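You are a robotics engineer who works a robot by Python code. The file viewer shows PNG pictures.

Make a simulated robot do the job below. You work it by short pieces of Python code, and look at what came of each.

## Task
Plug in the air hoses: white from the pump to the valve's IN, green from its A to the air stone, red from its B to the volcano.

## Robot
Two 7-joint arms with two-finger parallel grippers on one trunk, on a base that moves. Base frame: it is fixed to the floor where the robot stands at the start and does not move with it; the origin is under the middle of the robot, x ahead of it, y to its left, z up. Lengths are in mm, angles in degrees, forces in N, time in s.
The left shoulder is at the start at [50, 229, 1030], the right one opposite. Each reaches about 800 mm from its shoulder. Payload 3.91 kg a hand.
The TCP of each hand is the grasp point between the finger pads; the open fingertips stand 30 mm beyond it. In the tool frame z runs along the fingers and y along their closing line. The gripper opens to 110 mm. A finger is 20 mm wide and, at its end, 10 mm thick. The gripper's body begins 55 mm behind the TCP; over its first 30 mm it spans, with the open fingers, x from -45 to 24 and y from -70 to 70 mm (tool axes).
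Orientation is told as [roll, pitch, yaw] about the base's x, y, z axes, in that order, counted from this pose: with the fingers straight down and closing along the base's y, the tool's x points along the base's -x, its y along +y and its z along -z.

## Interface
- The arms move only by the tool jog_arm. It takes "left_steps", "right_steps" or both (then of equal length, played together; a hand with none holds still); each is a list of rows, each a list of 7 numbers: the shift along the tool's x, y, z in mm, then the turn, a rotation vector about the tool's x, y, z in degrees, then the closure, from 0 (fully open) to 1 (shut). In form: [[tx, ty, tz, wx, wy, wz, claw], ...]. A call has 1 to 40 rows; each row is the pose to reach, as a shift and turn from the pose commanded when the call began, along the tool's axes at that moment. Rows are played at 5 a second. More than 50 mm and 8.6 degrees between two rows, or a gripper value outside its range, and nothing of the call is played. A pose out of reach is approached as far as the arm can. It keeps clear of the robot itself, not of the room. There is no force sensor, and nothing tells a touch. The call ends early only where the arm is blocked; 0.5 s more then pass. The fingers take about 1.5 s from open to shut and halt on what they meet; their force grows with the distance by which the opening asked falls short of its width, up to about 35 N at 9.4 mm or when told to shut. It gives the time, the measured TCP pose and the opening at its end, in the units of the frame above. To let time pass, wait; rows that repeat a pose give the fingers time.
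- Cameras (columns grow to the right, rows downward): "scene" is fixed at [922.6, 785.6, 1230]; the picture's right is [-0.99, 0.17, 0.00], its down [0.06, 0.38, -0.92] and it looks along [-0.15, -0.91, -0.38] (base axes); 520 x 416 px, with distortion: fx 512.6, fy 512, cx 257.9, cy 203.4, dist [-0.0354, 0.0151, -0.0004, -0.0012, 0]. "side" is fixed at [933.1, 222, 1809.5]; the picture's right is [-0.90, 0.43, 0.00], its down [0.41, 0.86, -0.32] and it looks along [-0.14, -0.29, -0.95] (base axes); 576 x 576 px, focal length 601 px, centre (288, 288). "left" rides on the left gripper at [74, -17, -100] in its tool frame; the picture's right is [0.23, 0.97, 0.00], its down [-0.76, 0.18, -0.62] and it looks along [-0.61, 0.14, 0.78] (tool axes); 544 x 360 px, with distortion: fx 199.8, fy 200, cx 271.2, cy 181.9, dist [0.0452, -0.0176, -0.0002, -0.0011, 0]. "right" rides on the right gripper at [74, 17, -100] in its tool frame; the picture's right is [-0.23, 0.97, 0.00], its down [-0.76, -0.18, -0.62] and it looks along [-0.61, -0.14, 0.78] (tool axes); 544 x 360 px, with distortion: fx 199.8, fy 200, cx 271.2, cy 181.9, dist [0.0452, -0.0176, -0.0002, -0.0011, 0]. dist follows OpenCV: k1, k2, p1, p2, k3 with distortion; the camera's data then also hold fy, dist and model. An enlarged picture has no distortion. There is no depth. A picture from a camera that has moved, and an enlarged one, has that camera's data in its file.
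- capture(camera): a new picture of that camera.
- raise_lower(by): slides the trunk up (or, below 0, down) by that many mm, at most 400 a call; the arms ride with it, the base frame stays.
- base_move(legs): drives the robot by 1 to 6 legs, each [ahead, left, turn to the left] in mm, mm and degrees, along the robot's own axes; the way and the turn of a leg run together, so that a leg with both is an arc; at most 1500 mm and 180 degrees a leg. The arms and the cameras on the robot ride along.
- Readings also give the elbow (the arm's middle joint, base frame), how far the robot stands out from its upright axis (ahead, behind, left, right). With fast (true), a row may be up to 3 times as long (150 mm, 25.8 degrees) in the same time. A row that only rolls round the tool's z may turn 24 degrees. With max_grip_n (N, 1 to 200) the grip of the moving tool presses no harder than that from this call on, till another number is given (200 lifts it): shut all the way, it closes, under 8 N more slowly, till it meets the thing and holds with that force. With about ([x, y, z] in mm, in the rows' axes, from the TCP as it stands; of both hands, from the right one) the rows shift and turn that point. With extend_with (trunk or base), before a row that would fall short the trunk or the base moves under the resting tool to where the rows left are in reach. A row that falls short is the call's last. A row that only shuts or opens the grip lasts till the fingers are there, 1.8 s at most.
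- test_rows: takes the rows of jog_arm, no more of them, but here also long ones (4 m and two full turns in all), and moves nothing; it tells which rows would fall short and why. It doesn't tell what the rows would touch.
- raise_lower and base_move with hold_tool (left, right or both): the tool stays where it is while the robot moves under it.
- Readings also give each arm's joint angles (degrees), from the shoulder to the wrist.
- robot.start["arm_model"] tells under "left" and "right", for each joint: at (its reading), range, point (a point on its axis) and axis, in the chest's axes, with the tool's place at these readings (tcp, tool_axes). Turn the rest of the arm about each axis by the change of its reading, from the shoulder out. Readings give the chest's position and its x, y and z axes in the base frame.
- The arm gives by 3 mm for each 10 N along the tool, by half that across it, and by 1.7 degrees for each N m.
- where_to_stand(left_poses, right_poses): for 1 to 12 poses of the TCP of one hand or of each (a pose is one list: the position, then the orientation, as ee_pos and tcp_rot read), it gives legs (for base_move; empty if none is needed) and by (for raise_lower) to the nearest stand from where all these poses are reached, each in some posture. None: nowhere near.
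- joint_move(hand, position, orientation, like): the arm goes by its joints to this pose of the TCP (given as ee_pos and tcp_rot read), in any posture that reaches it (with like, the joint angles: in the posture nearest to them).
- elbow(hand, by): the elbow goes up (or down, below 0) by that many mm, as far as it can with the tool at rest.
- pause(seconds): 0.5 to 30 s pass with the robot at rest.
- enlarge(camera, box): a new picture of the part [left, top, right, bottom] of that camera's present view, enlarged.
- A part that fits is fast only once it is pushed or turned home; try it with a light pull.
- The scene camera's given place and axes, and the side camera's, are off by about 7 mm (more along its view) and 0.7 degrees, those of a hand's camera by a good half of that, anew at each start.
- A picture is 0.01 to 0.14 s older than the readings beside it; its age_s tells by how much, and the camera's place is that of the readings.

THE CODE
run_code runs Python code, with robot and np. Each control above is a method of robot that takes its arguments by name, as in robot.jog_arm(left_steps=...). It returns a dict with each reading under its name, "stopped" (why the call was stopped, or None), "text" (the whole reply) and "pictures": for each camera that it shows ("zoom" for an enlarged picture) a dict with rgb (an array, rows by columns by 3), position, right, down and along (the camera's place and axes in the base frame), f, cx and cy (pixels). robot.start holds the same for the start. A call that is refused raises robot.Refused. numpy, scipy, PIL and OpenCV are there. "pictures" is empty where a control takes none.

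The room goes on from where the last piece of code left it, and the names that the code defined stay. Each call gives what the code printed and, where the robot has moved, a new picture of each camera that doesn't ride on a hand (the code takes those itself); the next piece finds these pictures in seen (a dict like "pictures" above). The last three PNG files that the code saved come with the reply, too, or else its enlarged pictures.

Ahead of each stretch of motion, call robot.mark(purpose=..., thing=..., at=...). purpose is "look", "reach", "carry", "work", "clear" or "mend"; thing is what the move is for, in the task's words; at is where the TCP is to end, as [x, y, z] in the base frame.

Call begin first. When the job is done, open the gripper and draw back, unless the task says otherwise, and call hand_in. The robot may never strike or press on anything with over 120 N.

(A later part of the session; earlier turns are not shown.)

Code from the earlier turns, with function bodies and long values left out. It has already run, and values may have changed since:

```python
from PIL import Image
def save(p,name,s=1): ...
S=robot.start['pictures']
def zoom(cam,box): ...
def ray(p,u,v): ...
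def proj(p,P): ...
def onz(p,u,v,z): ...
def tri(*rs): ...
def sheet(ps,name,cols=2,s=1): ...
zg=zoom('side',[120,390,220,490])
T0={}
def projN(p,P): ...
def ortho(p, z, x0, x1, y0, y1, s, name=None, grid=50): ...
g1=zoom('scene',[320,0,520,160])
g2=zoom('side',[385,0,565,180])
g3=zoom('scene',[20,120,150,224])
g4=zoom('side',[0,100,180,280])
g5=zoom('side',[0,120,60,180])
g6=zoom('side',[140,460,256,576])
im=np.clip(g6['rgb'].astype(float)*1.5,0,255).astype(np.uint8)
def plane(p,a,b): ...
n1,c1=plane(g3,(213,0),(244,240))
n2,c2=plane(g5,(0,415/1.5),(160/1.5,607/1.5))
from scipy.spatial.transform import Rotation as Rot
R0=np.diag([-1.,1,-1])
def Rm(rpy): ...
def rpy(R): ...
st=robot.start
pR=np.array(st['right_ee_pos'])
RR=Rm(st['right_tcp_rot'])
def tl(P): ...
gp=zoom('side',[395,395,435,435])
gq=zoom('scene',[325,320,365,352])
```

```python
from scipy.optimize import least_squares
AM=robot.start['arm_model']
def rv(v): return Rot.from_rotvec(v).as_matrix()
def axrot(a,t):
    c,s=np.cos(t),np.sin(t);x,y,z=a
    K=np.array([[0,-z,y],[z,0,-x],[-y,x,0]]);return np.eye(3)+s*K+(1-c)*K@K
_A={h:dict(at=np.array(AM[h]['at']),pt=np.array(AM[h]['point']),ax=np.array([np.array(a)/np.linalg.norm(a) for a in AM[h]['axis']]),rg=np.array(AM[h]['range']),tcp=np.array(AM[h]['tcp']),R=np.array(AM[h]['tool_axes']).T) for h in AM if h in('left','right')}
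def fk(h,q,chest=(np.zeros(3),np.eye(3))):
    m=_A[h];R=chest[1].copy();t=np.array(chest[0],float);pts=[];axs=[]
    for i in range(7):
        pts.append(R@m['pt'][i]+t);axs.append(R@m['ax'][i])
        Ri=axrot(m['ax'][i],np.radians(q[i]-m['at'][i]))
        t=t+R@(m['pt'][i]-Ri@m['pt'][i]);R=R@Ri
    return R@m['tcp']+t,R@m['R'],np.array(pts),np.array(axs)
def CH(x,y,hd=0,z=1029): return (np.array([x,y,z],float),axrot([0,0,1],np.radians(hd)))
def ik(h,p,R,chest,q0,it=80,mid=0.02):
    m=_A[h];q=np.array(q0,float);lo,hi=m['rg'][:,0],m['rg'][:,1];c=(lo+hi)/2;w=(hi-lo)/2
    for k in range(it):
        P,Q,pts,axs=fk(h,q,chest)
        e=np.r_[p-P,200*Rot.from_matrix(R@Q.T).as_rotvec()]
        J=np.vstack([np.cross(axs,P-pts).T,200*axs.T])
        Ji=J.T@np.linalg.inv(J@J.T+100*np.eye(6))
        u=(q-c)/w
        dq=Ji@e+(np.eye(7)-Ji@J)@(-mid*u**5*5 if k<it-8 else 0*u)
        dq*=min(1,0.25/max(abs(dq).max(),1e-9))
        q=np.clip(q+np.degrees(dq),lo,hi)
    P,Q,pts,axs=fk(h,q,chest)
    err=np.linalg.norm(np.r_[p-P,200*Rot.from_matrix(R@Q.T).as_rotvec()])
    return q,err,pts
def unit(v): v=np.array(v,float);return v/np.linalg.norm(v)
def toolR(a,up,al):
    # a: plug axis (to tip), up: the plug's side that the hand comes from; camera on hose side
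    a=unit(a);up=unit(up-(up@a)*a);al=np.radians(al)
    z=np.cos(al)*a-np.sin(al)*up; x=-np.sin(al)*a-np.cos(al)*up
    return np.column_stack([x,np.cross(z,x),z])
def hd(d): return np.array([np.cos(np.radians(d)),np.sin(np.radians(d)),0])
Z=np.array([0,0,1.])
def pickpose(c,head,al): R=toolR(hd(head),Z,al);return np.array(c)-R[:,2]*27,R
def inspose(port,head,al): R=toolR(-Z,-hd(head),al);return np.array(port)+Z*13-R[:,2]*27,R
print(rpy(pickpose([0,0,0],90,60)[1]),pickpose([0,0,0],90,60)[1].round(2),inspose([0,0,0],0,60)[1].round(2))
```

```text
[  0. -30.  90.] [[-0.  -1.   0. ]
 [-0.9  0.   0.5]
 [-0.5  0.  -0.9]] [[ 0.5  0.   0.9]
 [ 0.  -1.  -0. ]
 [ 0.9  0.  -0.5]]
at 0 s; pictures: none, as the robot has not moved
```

```python
zt=766
PL={'wL':([686.5,204,zt],88),'wR':([717,-204,zt],-89),'rL':([666.5,84,zt],90),'rR':([696.5,-324,zt],-89),'gL':([1083,41,zt],94),'gR':([1113,-366,zt],-88)}
def P6(p,R): return [float(x) for x in np.r_[p,rpy(R)]]
al=60
for c in 'wgr':
    r=robot.where_to_stand(left_poses=[P6(*pickpose(*PL[c+'L'],al))],right_poses=[P6(*pickpose(*PL[c+'R'],al))]); print(c,r['text'])
q0={'left':np.array(st['left_joint angles']),'right':np.array(st['right_joint angles'])}
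rng=np.random.default_rng(0)
def margin(h,q): m=_A[h]['rg'];return np.minimum(q-m[:,0],m[:,1]-q).min()
def path_ik(h,poses,ch,q,n=8):
    out=[];p0,R0_,_,_=fk(h,q,ch)
    for p,R in poses:
        w=Rot.from_matrix(R0_.T@R).as_rotvec();worst=0
        for s in np.linspace(0,1,n+1)[1:]:
            q,e,pts=ik(h,p0+(p-p0)*s,R0_@rv(w*s),ch,q,it=25);worst=max(worst,e)
        out.append((q,worst,e,pts[3]));p0,R0_=p,R
    return out
for xb,zb_ in((250,1029),(250,1130),(320,1130),(320,1200)):
    ch=CH(xb,0,0,zb_);print('stand',xb,zb_)
    for h,k,port,hh in(('left','wL',T0['v2'],-30),('right','wR',T0['pump'],50)):
        pp=pickpose(*PL[k],al);ip=inspose(port,hh,al)
        for q,wr,e,el in path_ik(h,[(pp[0]+Z*80,pp[1]),pp,(pp[0]+Z*200,pp[1]),(ip[0]+Z*100,ip[1]),ip],ch,q0[h]): print(h,q.round(0),round(wr,1),round(e,1),el.round(0))
```

```text
w legs: [[225.0, 0.0, 0.0]]
by: 0.0
g legs: None
by: None
r legs: [[225.0, 0.0, 0.0]]
by: 0.0
stand 250 1029
left [ 113.   27. -117.  104.   95.  -98.  159.] 0.0 0.0 [ 565.  355. 1130.]
left [  98.   28. -113.  103.   83.  -98.  162.] 0.0 0.0 [ 581.  358. 1059.]
left [ 131.   25. -120.  100.  110. -103.  149.] 0.0 0.0 [ 524.  344. 1211.]
left [ 135.   -3. -147.   94.  164.   16.  172.] 105.7 105.7 [ 532.  203. 1234.]
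left [ 119.   -1. -147.   90.  164.   26.  160.] 109.2 93.9 [ 580.  214. 1163.]
right [ 112.   25. -118.   97.  -85.   98.  -26.] 0.0 0.0 [ 572. -343. 1127.]
right [ 100.   24. -117.   95.  -94.   94.  -22.] 0.0 0.0 [ 587. -341. 1070.]
right [ 127.   23. -119.   92.  -73.  104.  -35.] 0.0 0.0 [ 538. -334. 1199.]
right [ 86.  18. -76.  49. -75.  41. -30.] 0.0 0.0 [ 601. -304. 1012.]
right [ 75.  16. -73.  46. -76.  36. -40.] 0.0 0.0 [ 595. -295.  956.]
stand 250 1130
left [  92.   29. -110.  102.   79.  -99.  162.] 0.0 0.0 [ 581.  361. 1134.]
left [  73.   28. -100.   95.   62. -102.  159.] 0.0 0.0 [ 569.  359. 1044.]
left [ 115.   27. -117.  104.   97.  -99.  158.] 0.0 0.0 [ 560.  356. 1243.]
left [ 31. -18.  -7.  88.   7. -65. 160.] 26.4 0.0 [468. 130. 888.]
left [ 24. -17.  -5.  79.  11. -50. 152.] 0.0 0.0 [440. 134. 869.]
right [  96.   24. -116.   94.  -97.   94.  -22.] 0.0 0.0 [ 589. -341. 1154.]
right [  84.   23. -115.   87. -106.   90.  -22.] 0.0 0.0 [ 591. -332. 1092.]
right [ 114.   25. -117.   96.  -83.   99.  -27.] 0.0 0.0 [ 568. -344. 1239.]
right [ 74.  16. -72.  46. -77.  36. -40.] 0.0 0.0 [ 594. -294. 1055.]
right [ 66.   7. -65.  29. -68.  34. -63.] 0.0 0.0 [ 586. -250. 1011.]
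stand 320 1130
left [  91.   32. -110.  117.   79. -102.  172.] 7.0 7.0 [ 642.  378. 1128.]
left [  68.   33.  -99.  110.   60. -107.  169.] 5.5 0.0 [ 621.  381. 1027.]
left [ 122.   29. -120.  120.  103.  -96.  168.] 4.9 0.0 [ 613.  365. 1268.]
left [ 19. -19. -12. 105.   4. -71. 161.] 78.9 0.0 [484. 124. 861.]
left [ 11. -18. -10.  96.   8. -54. 154.] 0.0 0.0 [445. 131. 845.]
right [  99.   28. -118.  110.  -96.   94.  -10.] 0.0 0.0 [ 650. -359. 1163.]
right [  85.   27. -118.  103. -107.   92.   -9.] 0.0 0.0 [ 653. -352. 1098.]
right [ 118.   29. -118.  113.  -80.   98.  -16.] 0.0 0.0 [ 621. -364. 1253.]
right [ 74.  30. -80.  75. -93.  29. -12.] 0.0 0.0 [ 639. -365. 1056.]
right [ 63.  25. -77.  65. -88.  23. -28.] 0.0 0.0 [ 629. -343. 1001.]
stand 320 1200
left [  74.   32. -104.  111.   64. -104.  171.] 0.0 0.0 [ 630.  379. 1120.]
left [  46.   31.  -83.  101.   39. -110.  158.] 0.0 0.0 [ 571.  369. 1010.]
left [ 101.   32. -111.  119.   87. -102.  172.] 4.8 4.5 [ 638.  379. 1245.]
left [ 13. -18. -11. 100.   6. -59. 156.] 25.2 0.0 [454. 129. 918.]
left [  9. -17.  -8.  86.  13. -42. 147.] 0.0 0.0 [435. 137. 911.]
right [  87.   27. -118.  104. -106.   92.   -9.] 0.0 0.0 [ 653. -354. 1175.]
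right [  74.   25. -116.   94. -116.   89.  -11.] 0.0 0.0 [ 646. -342. 1112.]
right [ 106.   29. -118.  112.  -90.   96.  -11.] 0.0 0.0 [ 641. -363. 1270.]
right [ 66.  27. -77.  69. -92.  25. -22.] 0.0 0.0 [ 632. -351. 1086.]
right [ 54.  19. -70.  53. -78.  22. -50.] 0.0 0.0 [ 617. -311. 1030.]
at 0 s; pictures: scene, side
```

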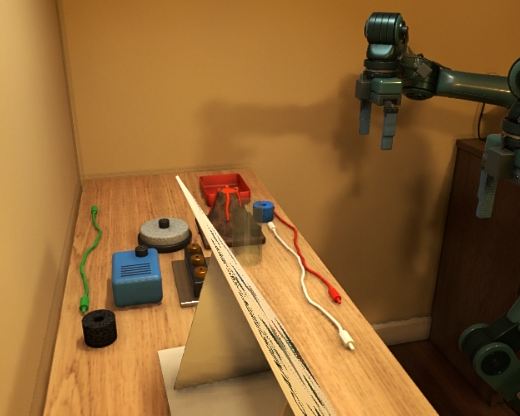

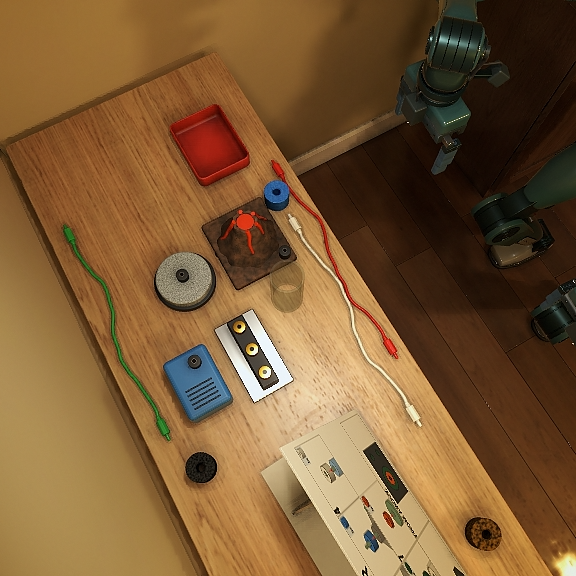

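```python
for al_ in (60,75):
  for k in ('gL','gR'):
    for h in ('left','right'):
        r=robot.where_to_stand(**{h+'_poses':[P6(*pickpose(*PL[k],al_))]}); print(al_,k,h,r['text'].replace('\n',' '))
for x in (800,850,900,950,1000,1050,1100):
    r=robot.where_to_stand(right_poses=[[x,-229,800,0,0,0]]); print(x,r['text'].replace('\n',' '))
for x in (1100,1150,1200,1250,1300,1350):
    r=robot.where_to_stand(right_poses=[[x,-229,1000,0,-90,0]]); print(x,r['text'].replace('\n',' '))
```

```text
60 gL left legs: [[450.0, -150.0, 0.0], [0.0, 0.0, -30.0]] by: -100.0
60 gL right legs: [[450.0, 75.0, 0.0], [0.0, 0.0, 30.0]] by: -100.0
60 gR left legs: [[450.0, -225.0, 0.0], [0.0, 0.0, -60.0]] by: -100.0
60 gR right legs: [[450.0, -75.0, 0.0], [0.0, 0.0, 30.0]] by: -100.0
75 gL left legs: [[450.0, -150.0, 0.0], [0.0, 0.0, -30.0]] by: -100.0
75 gL right legs: [[450.0, 75.0, 0.0], [0.0, 0.0, 30.0]] by: -100.0
75 gR left legs: [[450.0, -225.0, 0.0], [0.0, 0.0, -60.0]] by: -100.0
75 gR right legs: [[450.0, -150.0, 0.0], [0.0, 0.0, 30.0]] by: -100.0
800 legs: [[300.0, 0.0, 0.0]] by: 0.0
850 legs: [[375.0, 0.0, 0.0]] by: 0.0
900 legs: [[375.0, 0.0, 0.0]] by: 0.0
950 legs: [[450.0, 0.0, 0.0]] by: 0.0
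1000 legs: [[450.0, 0.0, 0.0], [0.0, 0.0, 15.0]] by: 0.0
1050 legs: [[450.0, 0.0, 0.0], [0.0, 0.0, 15.0]] by: 0.0
1100 legs: [[450.0, -75.0, 0.0], [0.0, 0.0, 30.0]] by: -100.0
1100 legs: [[375.0, 0.0, 0.0]] by: 0.0
1150 legs: [[450.0, 0.0, 0.0]] by: 0.0
1200 legs: [[450.0, 0.0, 0.0], [0.0, 0.0, 15.0]] by: 0.0
1250 legs: [[450.0, 0.0, 0.0], [0.0, 0.0, 15.0]] by: 0.0
1300 legs: [[450.0, -75.0, 0.0], [0.0, 0.0, 30.0]] by: -100.0
1350 legs: [[450.0, -225.0, 0.0], [0.0, 0.0, 60.0]] by: -100.0
at 0 s; pictures: scene, side
```

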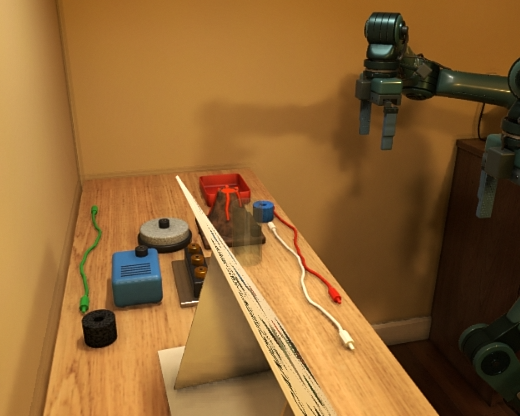

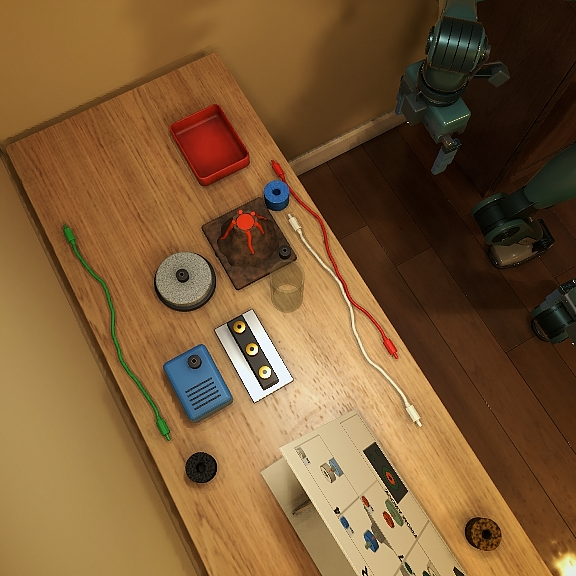

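```python
FL=np.diag([-1.,-1,1])
def pick(h,c,head,al,d=27):
    R=toolR(hd(head),Z,al); R=R@FL if h=='left' else R
    return np.array(c)-R[:,2]*d,R
def ins(h,port,head,al,d=27):
    R=toolR(-Z,-hd(head),al); R=R@FL if h=='left' else R
    return np.array(port)+Z*13-R[:,2]*d,R
for xb,yb,zb_ in((240,0,1029),(280,-20,1029),(280,-20,1110)):
    ch=CH(xb,yb,0,zb_);print('stand',xb,yb,zb_)
    for h,k,port,hh in(('left','wL',T0['v1'],-45),('left','wL',T0['v3'],-15),('right','wR',T0['pump'],55)):
        pp=pick(h,*PL[k],al);ip=ins(h,port,hh,al)
        for q,wr,e,el in path_ik(h,[(pp[0]+Z*80,pp[1]),pp,(pp[0]+Z*150,pp[1]),(ip[0]+Z*100,ip[1]),ip],ch,q0[h])[1::1]: print(h,q.round(0),round(wr,1),round(e,1),el.round(0))
zl=zoom('left',[150,160,270,240]); save(zl,'a.png',1.5)
```

```text
stand 240 0 1029
left [  99.   27. -115.  100.   84.  -96.  -20.] 0.0 0.0 [ 573.  352. 1065.]
left [ 121.   27. -116.  100.  102. -103.  -28.] 0.0 0.0 [ 539.  352. 1169.]
left [ 81.  20. -77.  79.  64. -40.  18.] 0.0 0.0 [585. 318. 988.]
left [ 66.  18. -71.  75.  54. -35.  13.] 0.0 0.0 [567. 307. 912.]
left [  99.   27. -115.  100.   84.  -96.  -20.] 0.0 0.0 [ 573.  352. 1065.]
left [ 121.   27. -116.  100.  102. -103.  -28.] 0.0 0.0 [ 539.  352. 1169.]
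left [ 85.  27. -83.  95.  34. -61.  64.] 0.0 0.0 [ 573.  354. 1005.]
left [ 65.  25. -75.  92.  18. -57.  61.] 0.0 0.0 [554. 344. 912.]
right [ 100.   24. -117.   92.  -94.   94.  -24.] 0.0 0.0 [ 578. -338. 1068.]
right [ 120.   23. -118.   92.  -78.  101.  -32.] 0.0 0.0 [ 546. -336. 1169.]
right [ 86.  12. -72.  35. -67.  49. -46.] 0.0 0.0 [ 597. -274. 1014.]
right [ 76.   9. -68.  30. -66.  44. -58.] 0.0 0.0 [ 592. -260.  963.]
stand 280 -20 1029
left [ 100.   32. -117.  111.   83.  -96.  -14.] 0.0 0.0 [ 598.  360. 1069.]
left [ 124.   33. -116.  111.  103. -103.  -23.] 0.0 0.0 [ 559.  361. 1173.]
left [ 81.  28. -78.  92.  59. -41.  27.] 0.0 0.0 [611. 336. 989.]
left [ 64.  25. -71.  89.  47. -38.  22.] 0.0 0.0 [591. 325. 907.]
left [ 100.   32. -117.  111.   83.  -96.  -14.] 0.0 0.0 [ 598.  360. 1069.]
left [ 124.   33. -116.  111.  103. -103.  -23.] 0.0 0.0 [ 559.  361. 1173.]
left [ 85.  34. -84. 106.  33. -64.  68.] 0.0 0.0 [ 598.  365. 1008.]
left [ 64.  32. -76. 103.  16. -61.  65.] 0.0 0.0 [577. 356. 912.]
right [ 101.   23. -118.  100.  -92.   94.  -16.] 0.0 0.0 [ 619. -352. 1078.]
right [ 123.   23. -118.  100.  -74.  100.  -25.] 0.0 0.0 [ 580. -353. 1182.]
right [ 85.  20. -76.  57. -75.  42. -30.] 0.0 0.0 [ 627. -337. 1007.]
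right [ 74.  18. -73.  54. -77.  36. -39.] 0.0 0.0 [ 620. -329.  950.]
stand 280 -20 1110
left [  86.   32. -114.  105.   71.  -95.  -14.] 0.0 0.0 [ 602.  356. 1081.]
left [ 111.   33. -116.  113.   92.  -99.  -17.] 0.0 0.0 [ 584.  363. 1199.]
left [ 69.  27. -75.  90.  49. -37.  25.] 0.0 0.0 [ 598.  330. 1011.]
left [ 54.  23. -70.  81.  43. -30.  17.] 0.0 0.0 [572. 310. 944.]
left [  86.   32. -114.  105.   71.  -95.  -14.] 0.0 0.0 [ 602.  356. 1081.]
left [ 111.   33. -116.  113.   92.  -99.  -17.] 0.0 0.0 [ 584.  363. 1199.]
left [ 70.  33. -80. 104.  20. -61.  68.] 0.0 0.0 [ 586.  361. 1020.]
left [ 50.  29. -71.  96.   5. -54.  64.] 0.0 0.0 [550. 342. 935.]
right [  88.   22. -117.   95. -102.   92.  -15.] 0.0 0.0 [ 624. -347. 1093.]
right [ 111.   23. -117.  102.  -83.   97.  -19.] 0.0 0.0 [ 605. -355. 1208.]
right [ 75.  19. -73.  55. -77.  38. -36.] 0.0 0.0 [ 621. -331. 1040.]
right [ 65.  14. -69.  44. -73.  34. -53.] 0.0 0.0 [ 611. -304.  990.]
at 0 s; pictures: a.png
```

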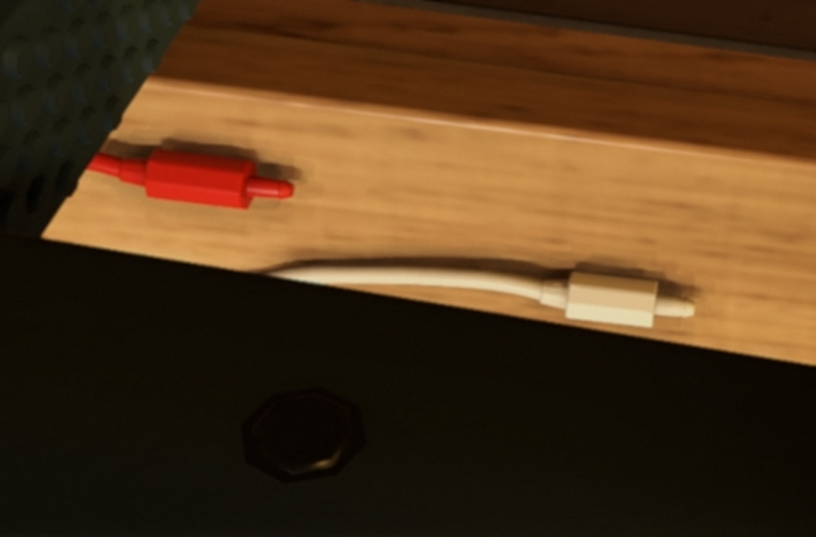

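```python
zl0=zoom('left',[150,160,270,240]); zr0=zoom('right',[400,110,540,203])
robot.mark(purpose='reach',thing='white hose',at=[728,189,956])
r=robot.base_move(legs=[[270,-20,0]]); print(r['text']); last=r
cl=robot.capture(camera='left')['pictures']['left']; cr=robot.capture(camera='right')['pictures']['right']
save(cl,'l.png',2); save(cr,'r.png',2)
print(proj(cl,T0['v2']),proj(cr,T0['v2']))
```

```text
clock: 2.2
left_ee_pos: [729.0, 189.8, 955.9]
left_tcp_rot: [-0.1, -0.1, 0.0]
left_width: 110.0
left_joint angles: [85.2, 42.1, -61.8, 99.3, 90.4, -115.2, 56.4]
left_elbow: [560.8, 407.3, 1018.3]
right_ee_pos: [780.2, -192.6, 989.3]
right_tcp_rot: [0.0, 0.0, 0.0]
right_width: 110.1
right_joint angles: [93.1, 30.9, -66.6, 81.8, -90.9, 115.1, -128.7]
right_elbow: [595.2, -392.2, 1051.8]
trunk travel left (down, up): [-250.0, 253.0]
robot x, y, heading: [271.0, -18.9, -0.2]
stands out: [558.0, 295.0, 496.0, 445.0]
chest position: [269.6, -20.7, 1029.8]
chest axes: [[1.0, 0.0, -0.0002], [0.0, 1.0, 0.0], [0.0002, 0.0, 1.0]]
[123.5 177.6] [407.3 140.4]
at 2 s; pictures: scene, side, l.png, r.png
```

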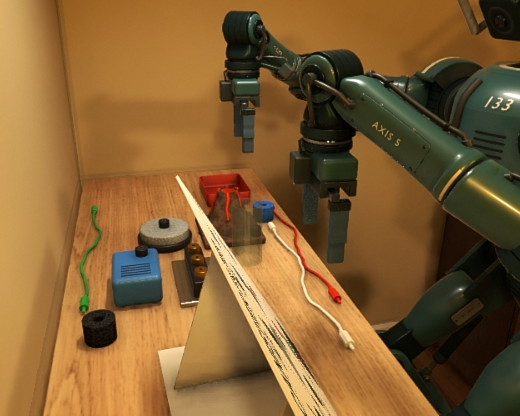

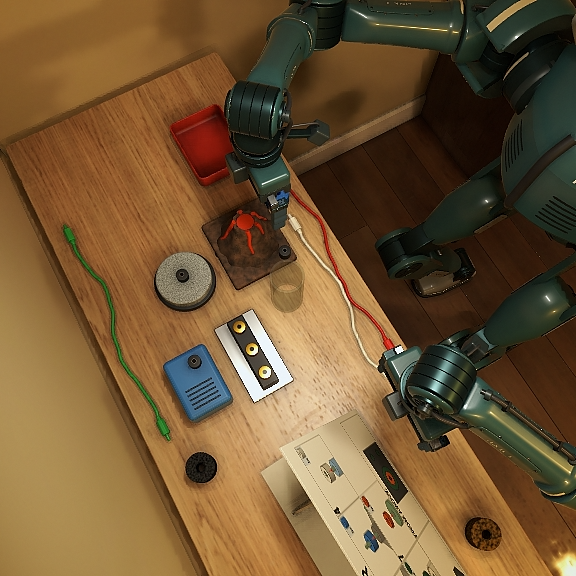

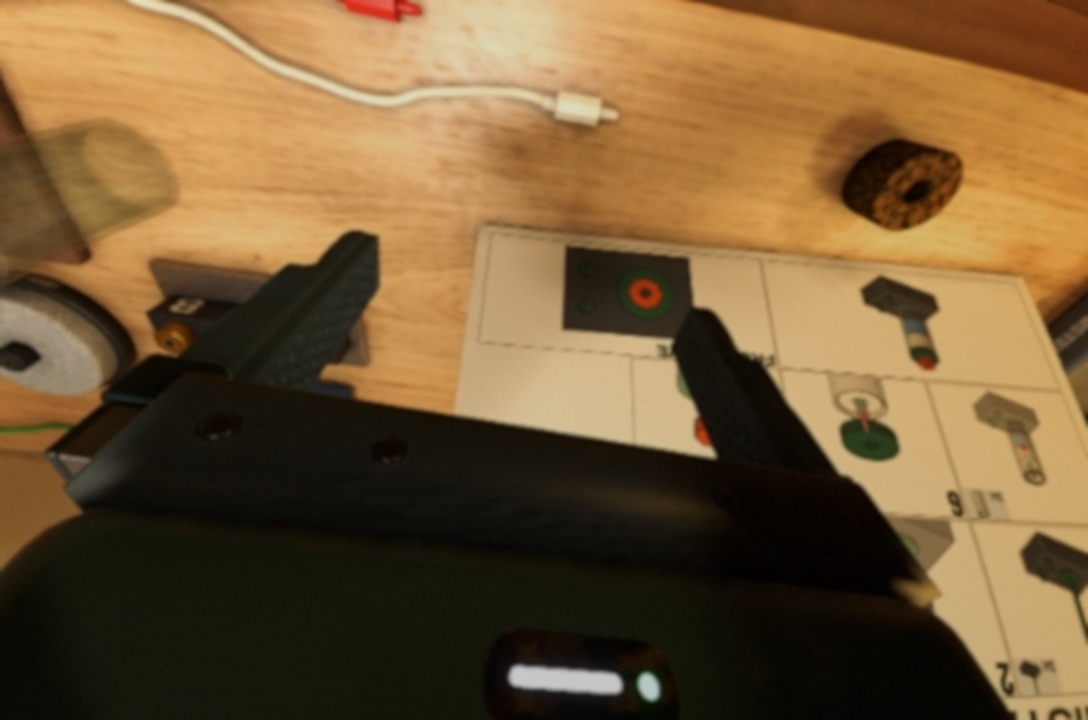

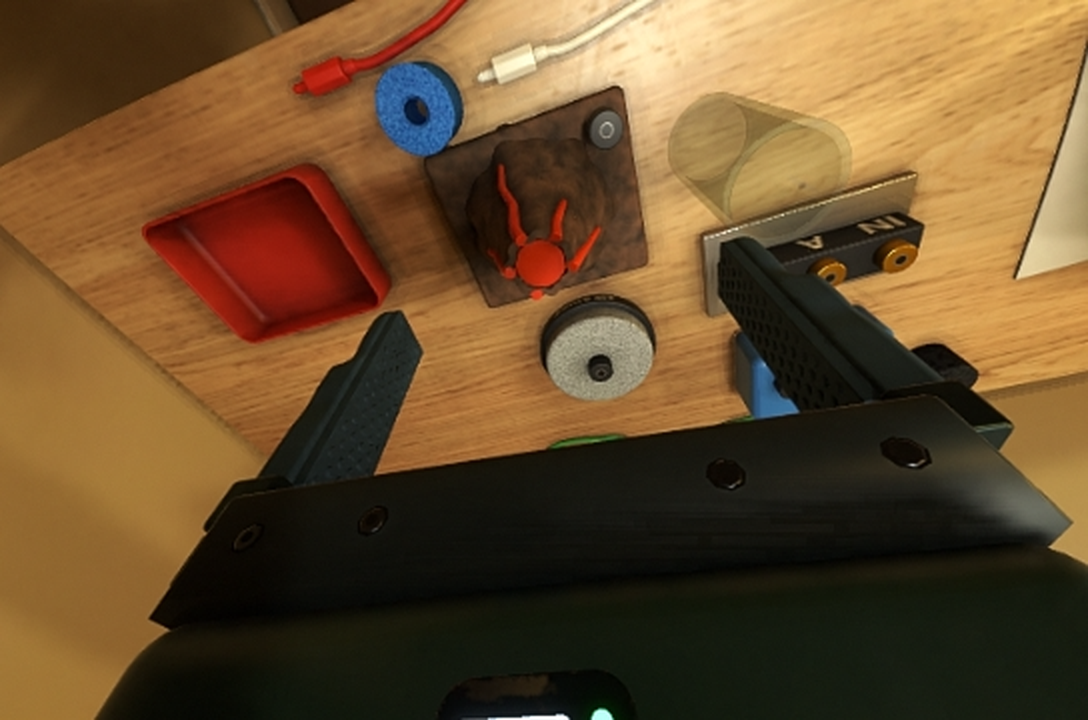

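```python
st1=last
c1=zoom('right',[380,80,480,146]); c2=zoom('right',[230,10,330,76]); c3=zoom('right',[250,140,350,206]); c4=zoom('right',[130,10,230,76])
sheet([c1,c2,c3,c4],'a.png',s=1.3)
d1=zoom('left',[50,125,150,191]); d2=zoom('left',[240,20,340,86]); d3=zoom('left',[150,0,250,66]); d4=zoom('left',[0,140,100,206])
sheet([d1,d2,d3,d4],'b.png',s=1.3)
f1=zoom('right',[150,140,250,206]); f2=zoom('right',[330,105,430,171]); f3=zoom('left',[120,105,220,171]); f4=zoom('left',[310,140,410,206])
def br(p,g=0.55):
    q=dict(p);q['rgb']=(255*(p['rgb']/255.)**g).astype(np.uint8);return q
sheet([br(x) for x in (f1,f2,f3,f4)],'c.png',s=1.3)
```

```text
a.png 544 358
b.png 544 358
c.png 544 358
at 2 s; pictures: a.png, b.png, c.png
```

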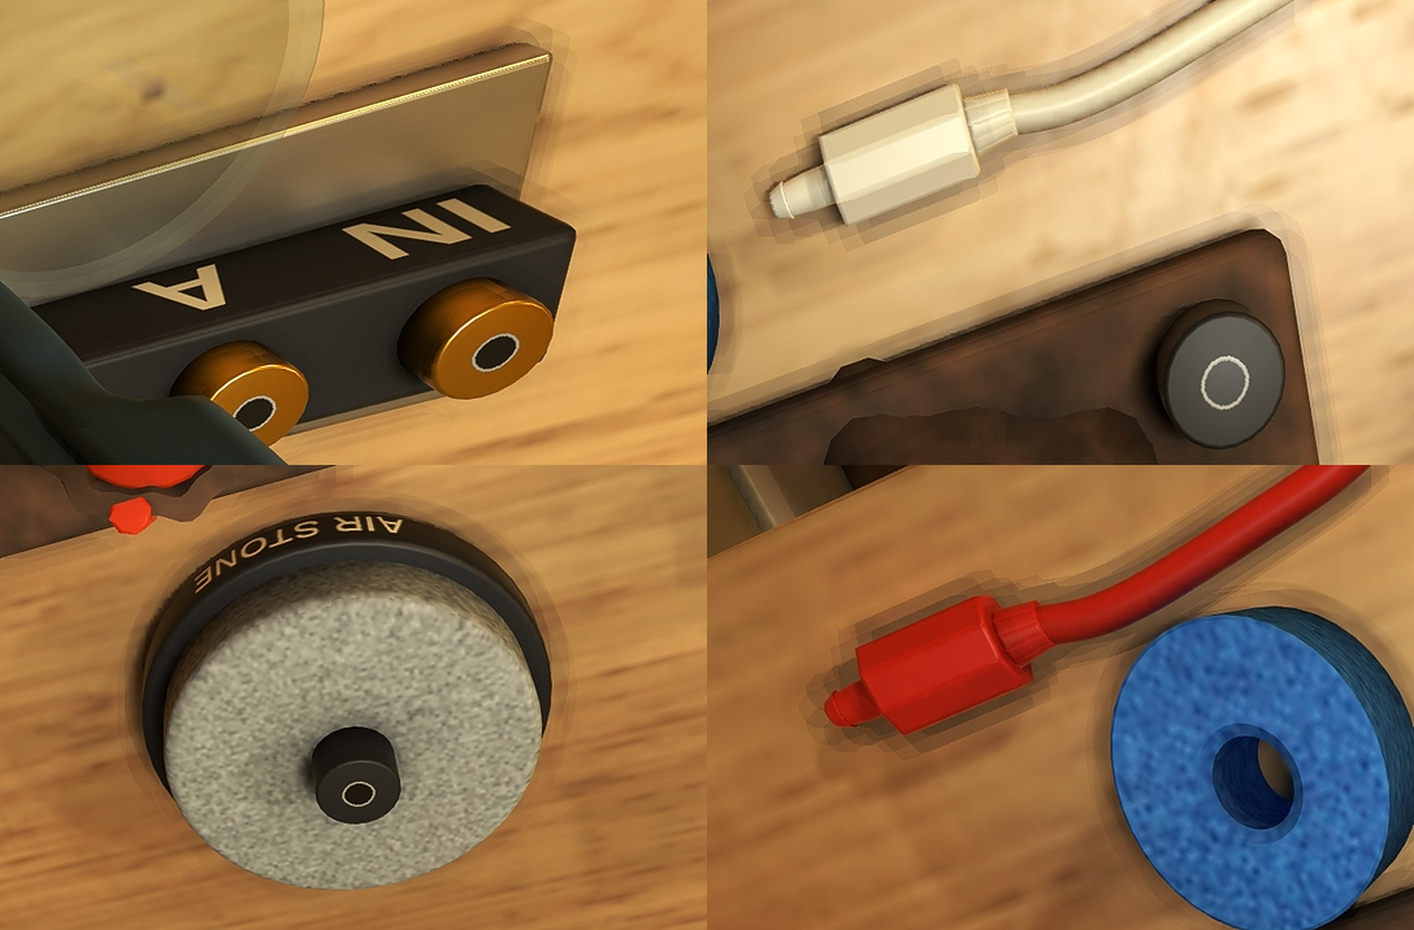

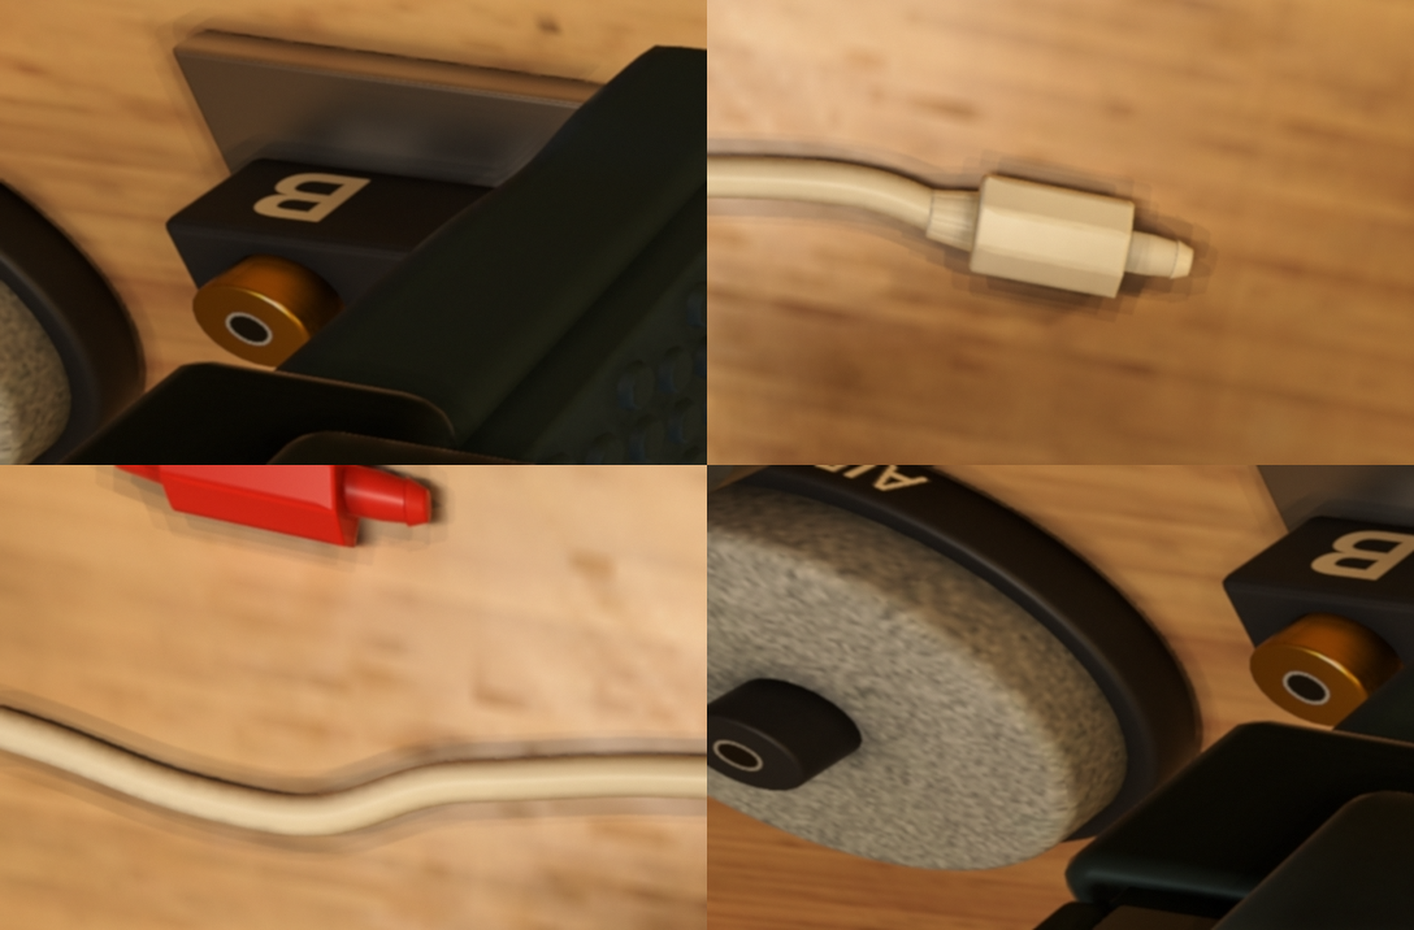

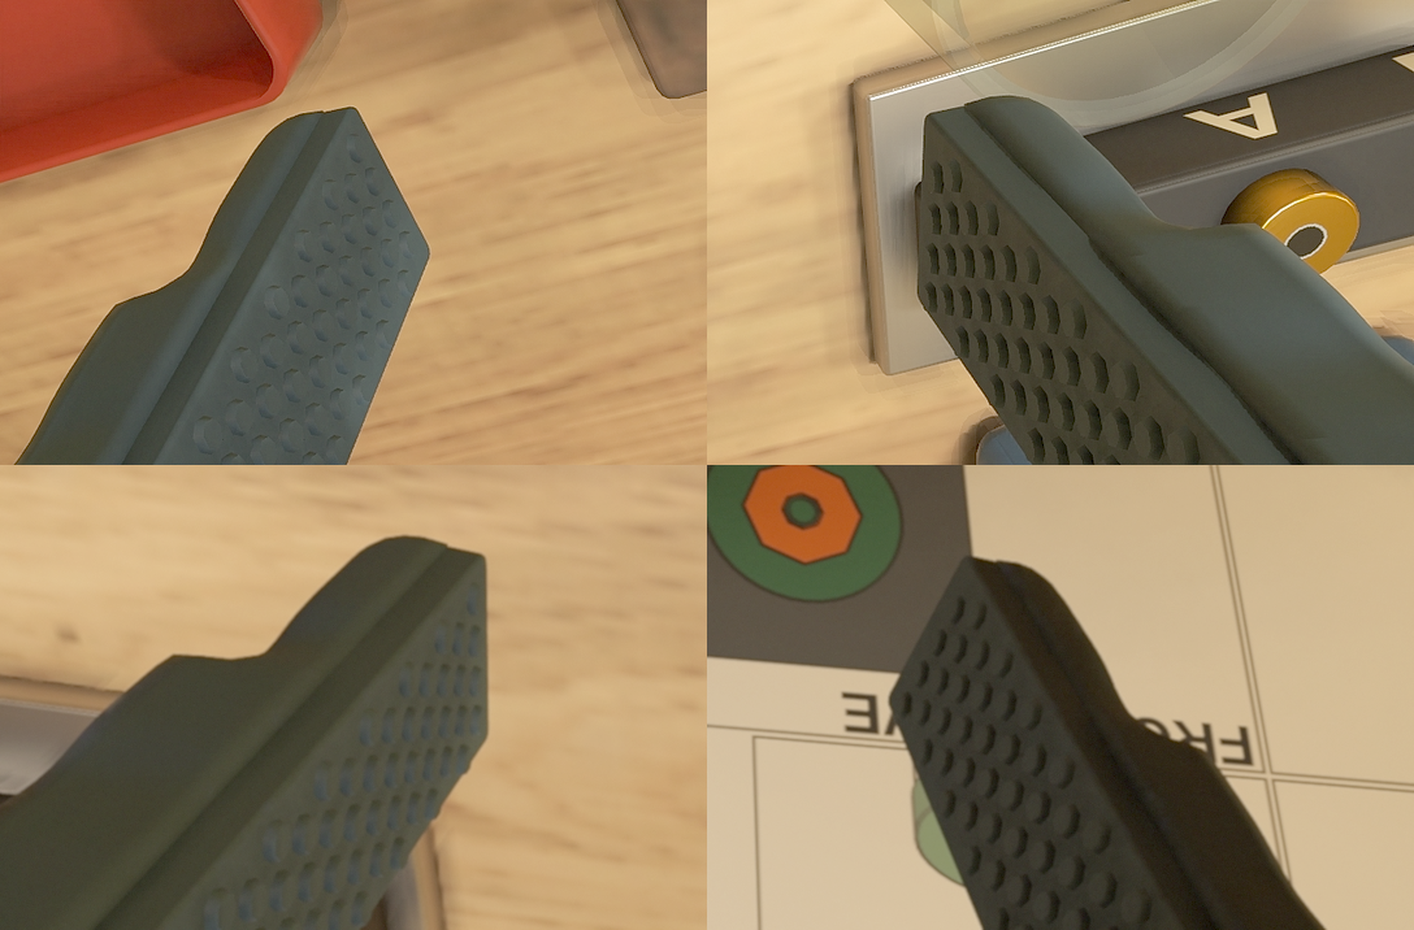

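```python
e1=zoom('scene',[285,200,371,269]); e2=zoom('scene',[205,90,291,159]); e3=zoom('side',[225,155,311,241]); e4=zoom('side',[370,340,470,440])
sheet([br(e1,.7),br(e2,.7)],'a.png',s=1.4); sheet([br(e3,.7),br(e4,.7)],'b.png',s=1.25)
def pose(r,h): return np.array(r[h+'_ee_pos'],float),Rm(r[h+'_tcp_rot'])
for h,ps in(('left',(e1,)),('right',(e2,e3))):
    p,R=pose(st1,h)
    for z_ in ps: print(h,[proj(z_,p+R@np.array(q)).round(0) for q in([10,55,30],[-10,55,30],[10,-55,30],[-10,-55,30])])
for h,ps in(('left',(f3,f4)),('right',(f1,f2))):
    p,R=pose(st1,h)
    for z_ in ps: print(h,[(proj(z_,p+R@np.array(q))*1.3).round(0) for q in([10,55,30],[-10,55,30],[10,-55,30],[-10,-55,30])])
    print(R.T@(ps[0]['position']-p), (R.T@np.array([ps[0][k] for k in('right','down','along')]).T).T.round(4).tolist())
```

```text
a.png 520 417
b.png 576 576
left [array([367., 334.]), array([274., 342.]), array([218., 119.]), array([137., 125.])]
right [array([305., 347.]), array([242., 350.]), array([253., 259.]), array([196., 261.])]
right [array([394., 432.]), array([316., 466.]), array([198.,  53.]), array([122.,  84.])]
left [array([1600.,  354.]), array([1520.,  501.]), array([539., 127.]), array([537., 308.])]
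left [array([269., 109.]), array([190., 255.]), array([-788., -117.]), array([-789.,   63.])]
[  73.3  -19.2 -100.6] [[0.2288, 0.9734, -0.0023], [-0.762, 0.1776, -0.6228], [-0.6057, 0.1443, 0.7824]]
right [array([1411., -115.]), array([1408.,   66.]), array([342., 111.]), array([420., 258.])]
right [array([154., 129.]), array([152., 311.]), array([-920.,  356.]), array([-842.,  504.])]
[ 73.9  15.3 -99.4] [[-0.2264, 0.974, 0.0006], [-0.7618, -0.1768, -0.6232], [-0.6069, -0.1415, 0.782]]
at 2 s; pictures: a.png, b.png
```

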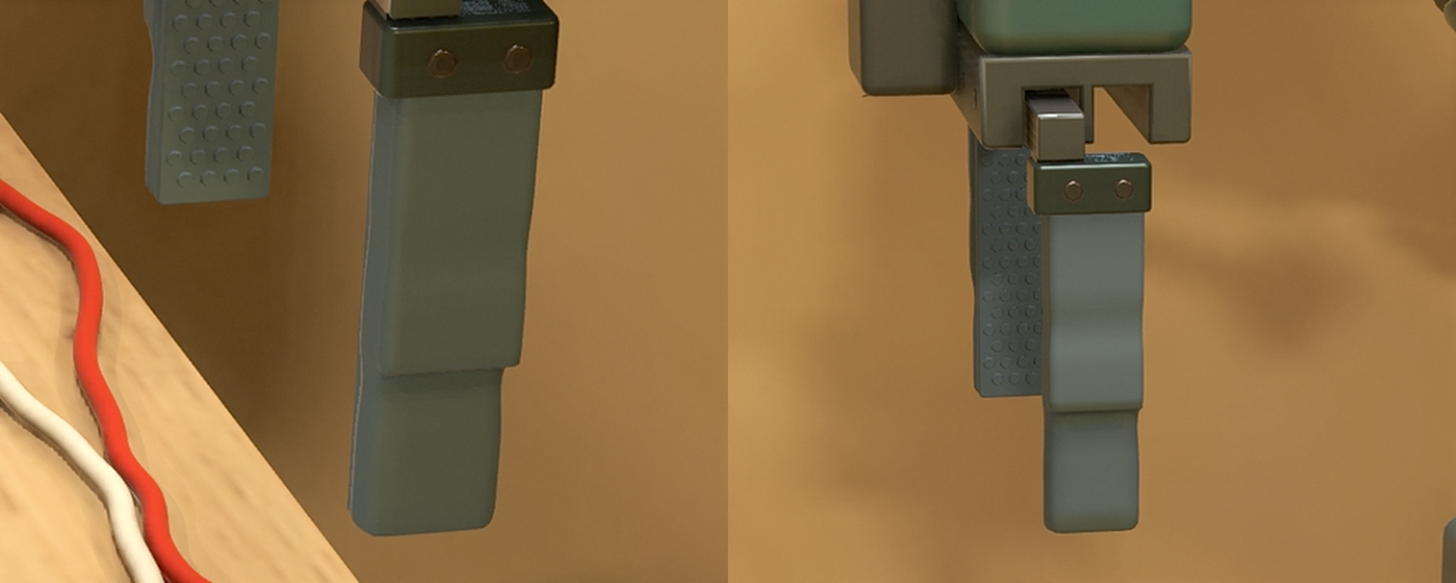

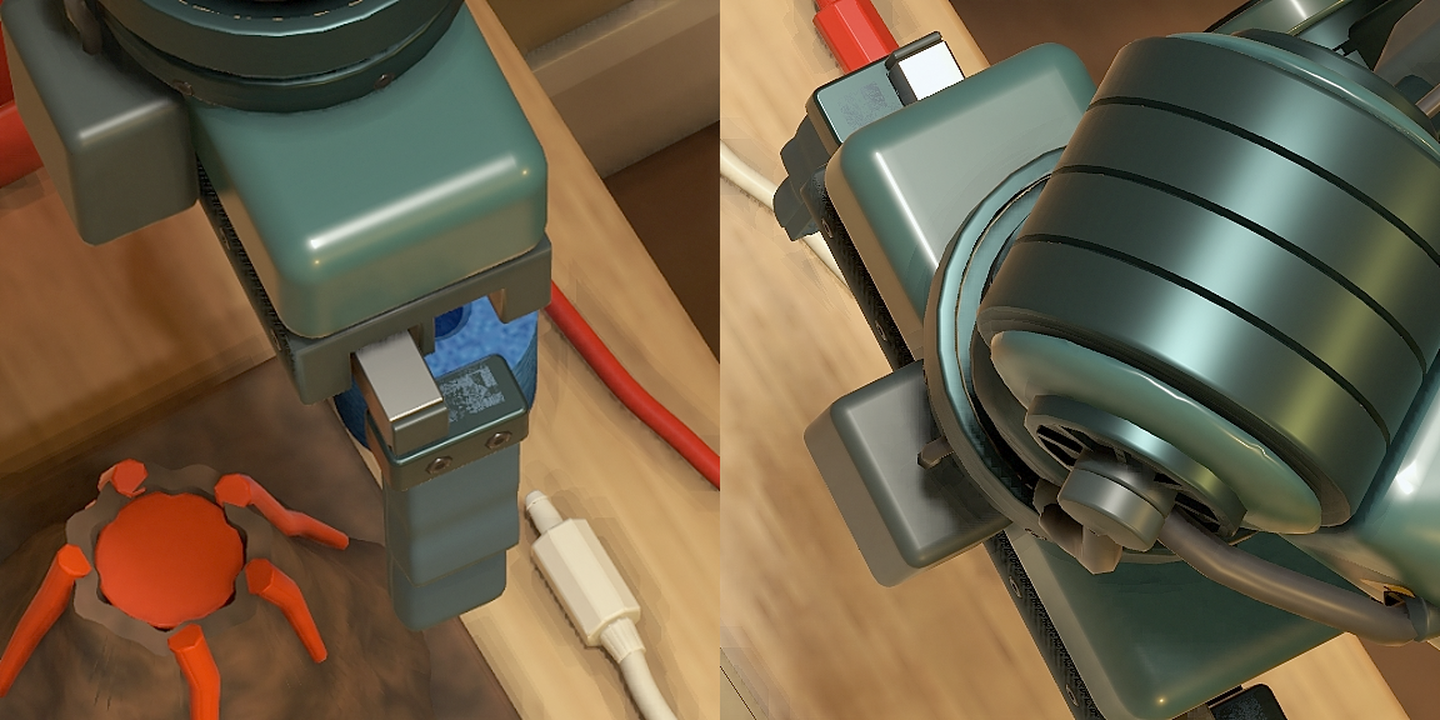

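```python
def camR(p): return np.column_stack([p['right'],p['down'],p['along']])
for i in range(2):
  for h in('left','right'):
    r=robot.capture(camera=h); 
    if i==0 and h=='left': print(r.keys()); print(r['text'])
    p=r['pictures'][h]; print(p['position'],camR(p).T.round(4).tolist())
r=robot.test_rows(left_steps=[[0,0,0,0,0,0,0]]); print(r.keys()); print(r['text'])
for h in('left','right'):
    p,R=pose(st,h); c=S[h]; print(R.T@(c['position']-p),(R.T@camR(c)).T.round(4).tolist())
```

```text
dict_keys(['stopped', 'text', 'taken', 'pictures'])
taken
[ 655.5  170.8 1056.4] [[-0.2288, 0.9734, 0.0002], [0.7609, 0.1787, 0.6238], [0.6071, 0.1429, -0.7816]]
[ 706.3 -177.3 1088.7] [[0.2264, 0.974, -0.0006], [0.7618, -0.1768, 0.6232], [0.6069, -0.1415, -0.782]]
[ 655.5  170.8 1056.4] [[-0.2288, 0.9734, 0.0002], [0.7609, 0.1787, 0.6238], [0.6071, 0.1429, -0.7816]]
[ 706.3 -177.3 1088.7] [[0.2264, 0.974, -0.0006], [0.7618, -0.1768, 0.6232], [0.6069, -0.1415, -0.782]]
dict_keys(['stopped', 'text', 'every row is in reach', 'pictures'])
every row is in reach
[ 73.1 -18.2 -98.2] [[0.227, 0.9739, -0.0039], [-0.7632, 0.1753, -0.6219], [-0.6048, 0.1442, 0.7831]]
[ 73.2  15.1 -99.5] [[-0.2274, 0.9738, -0.0011], [-0.7619, -0.1786, -0.6225], [-0.6064, -0.1407, 0.7826]]
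at 2 s; pictures: scene, side
```

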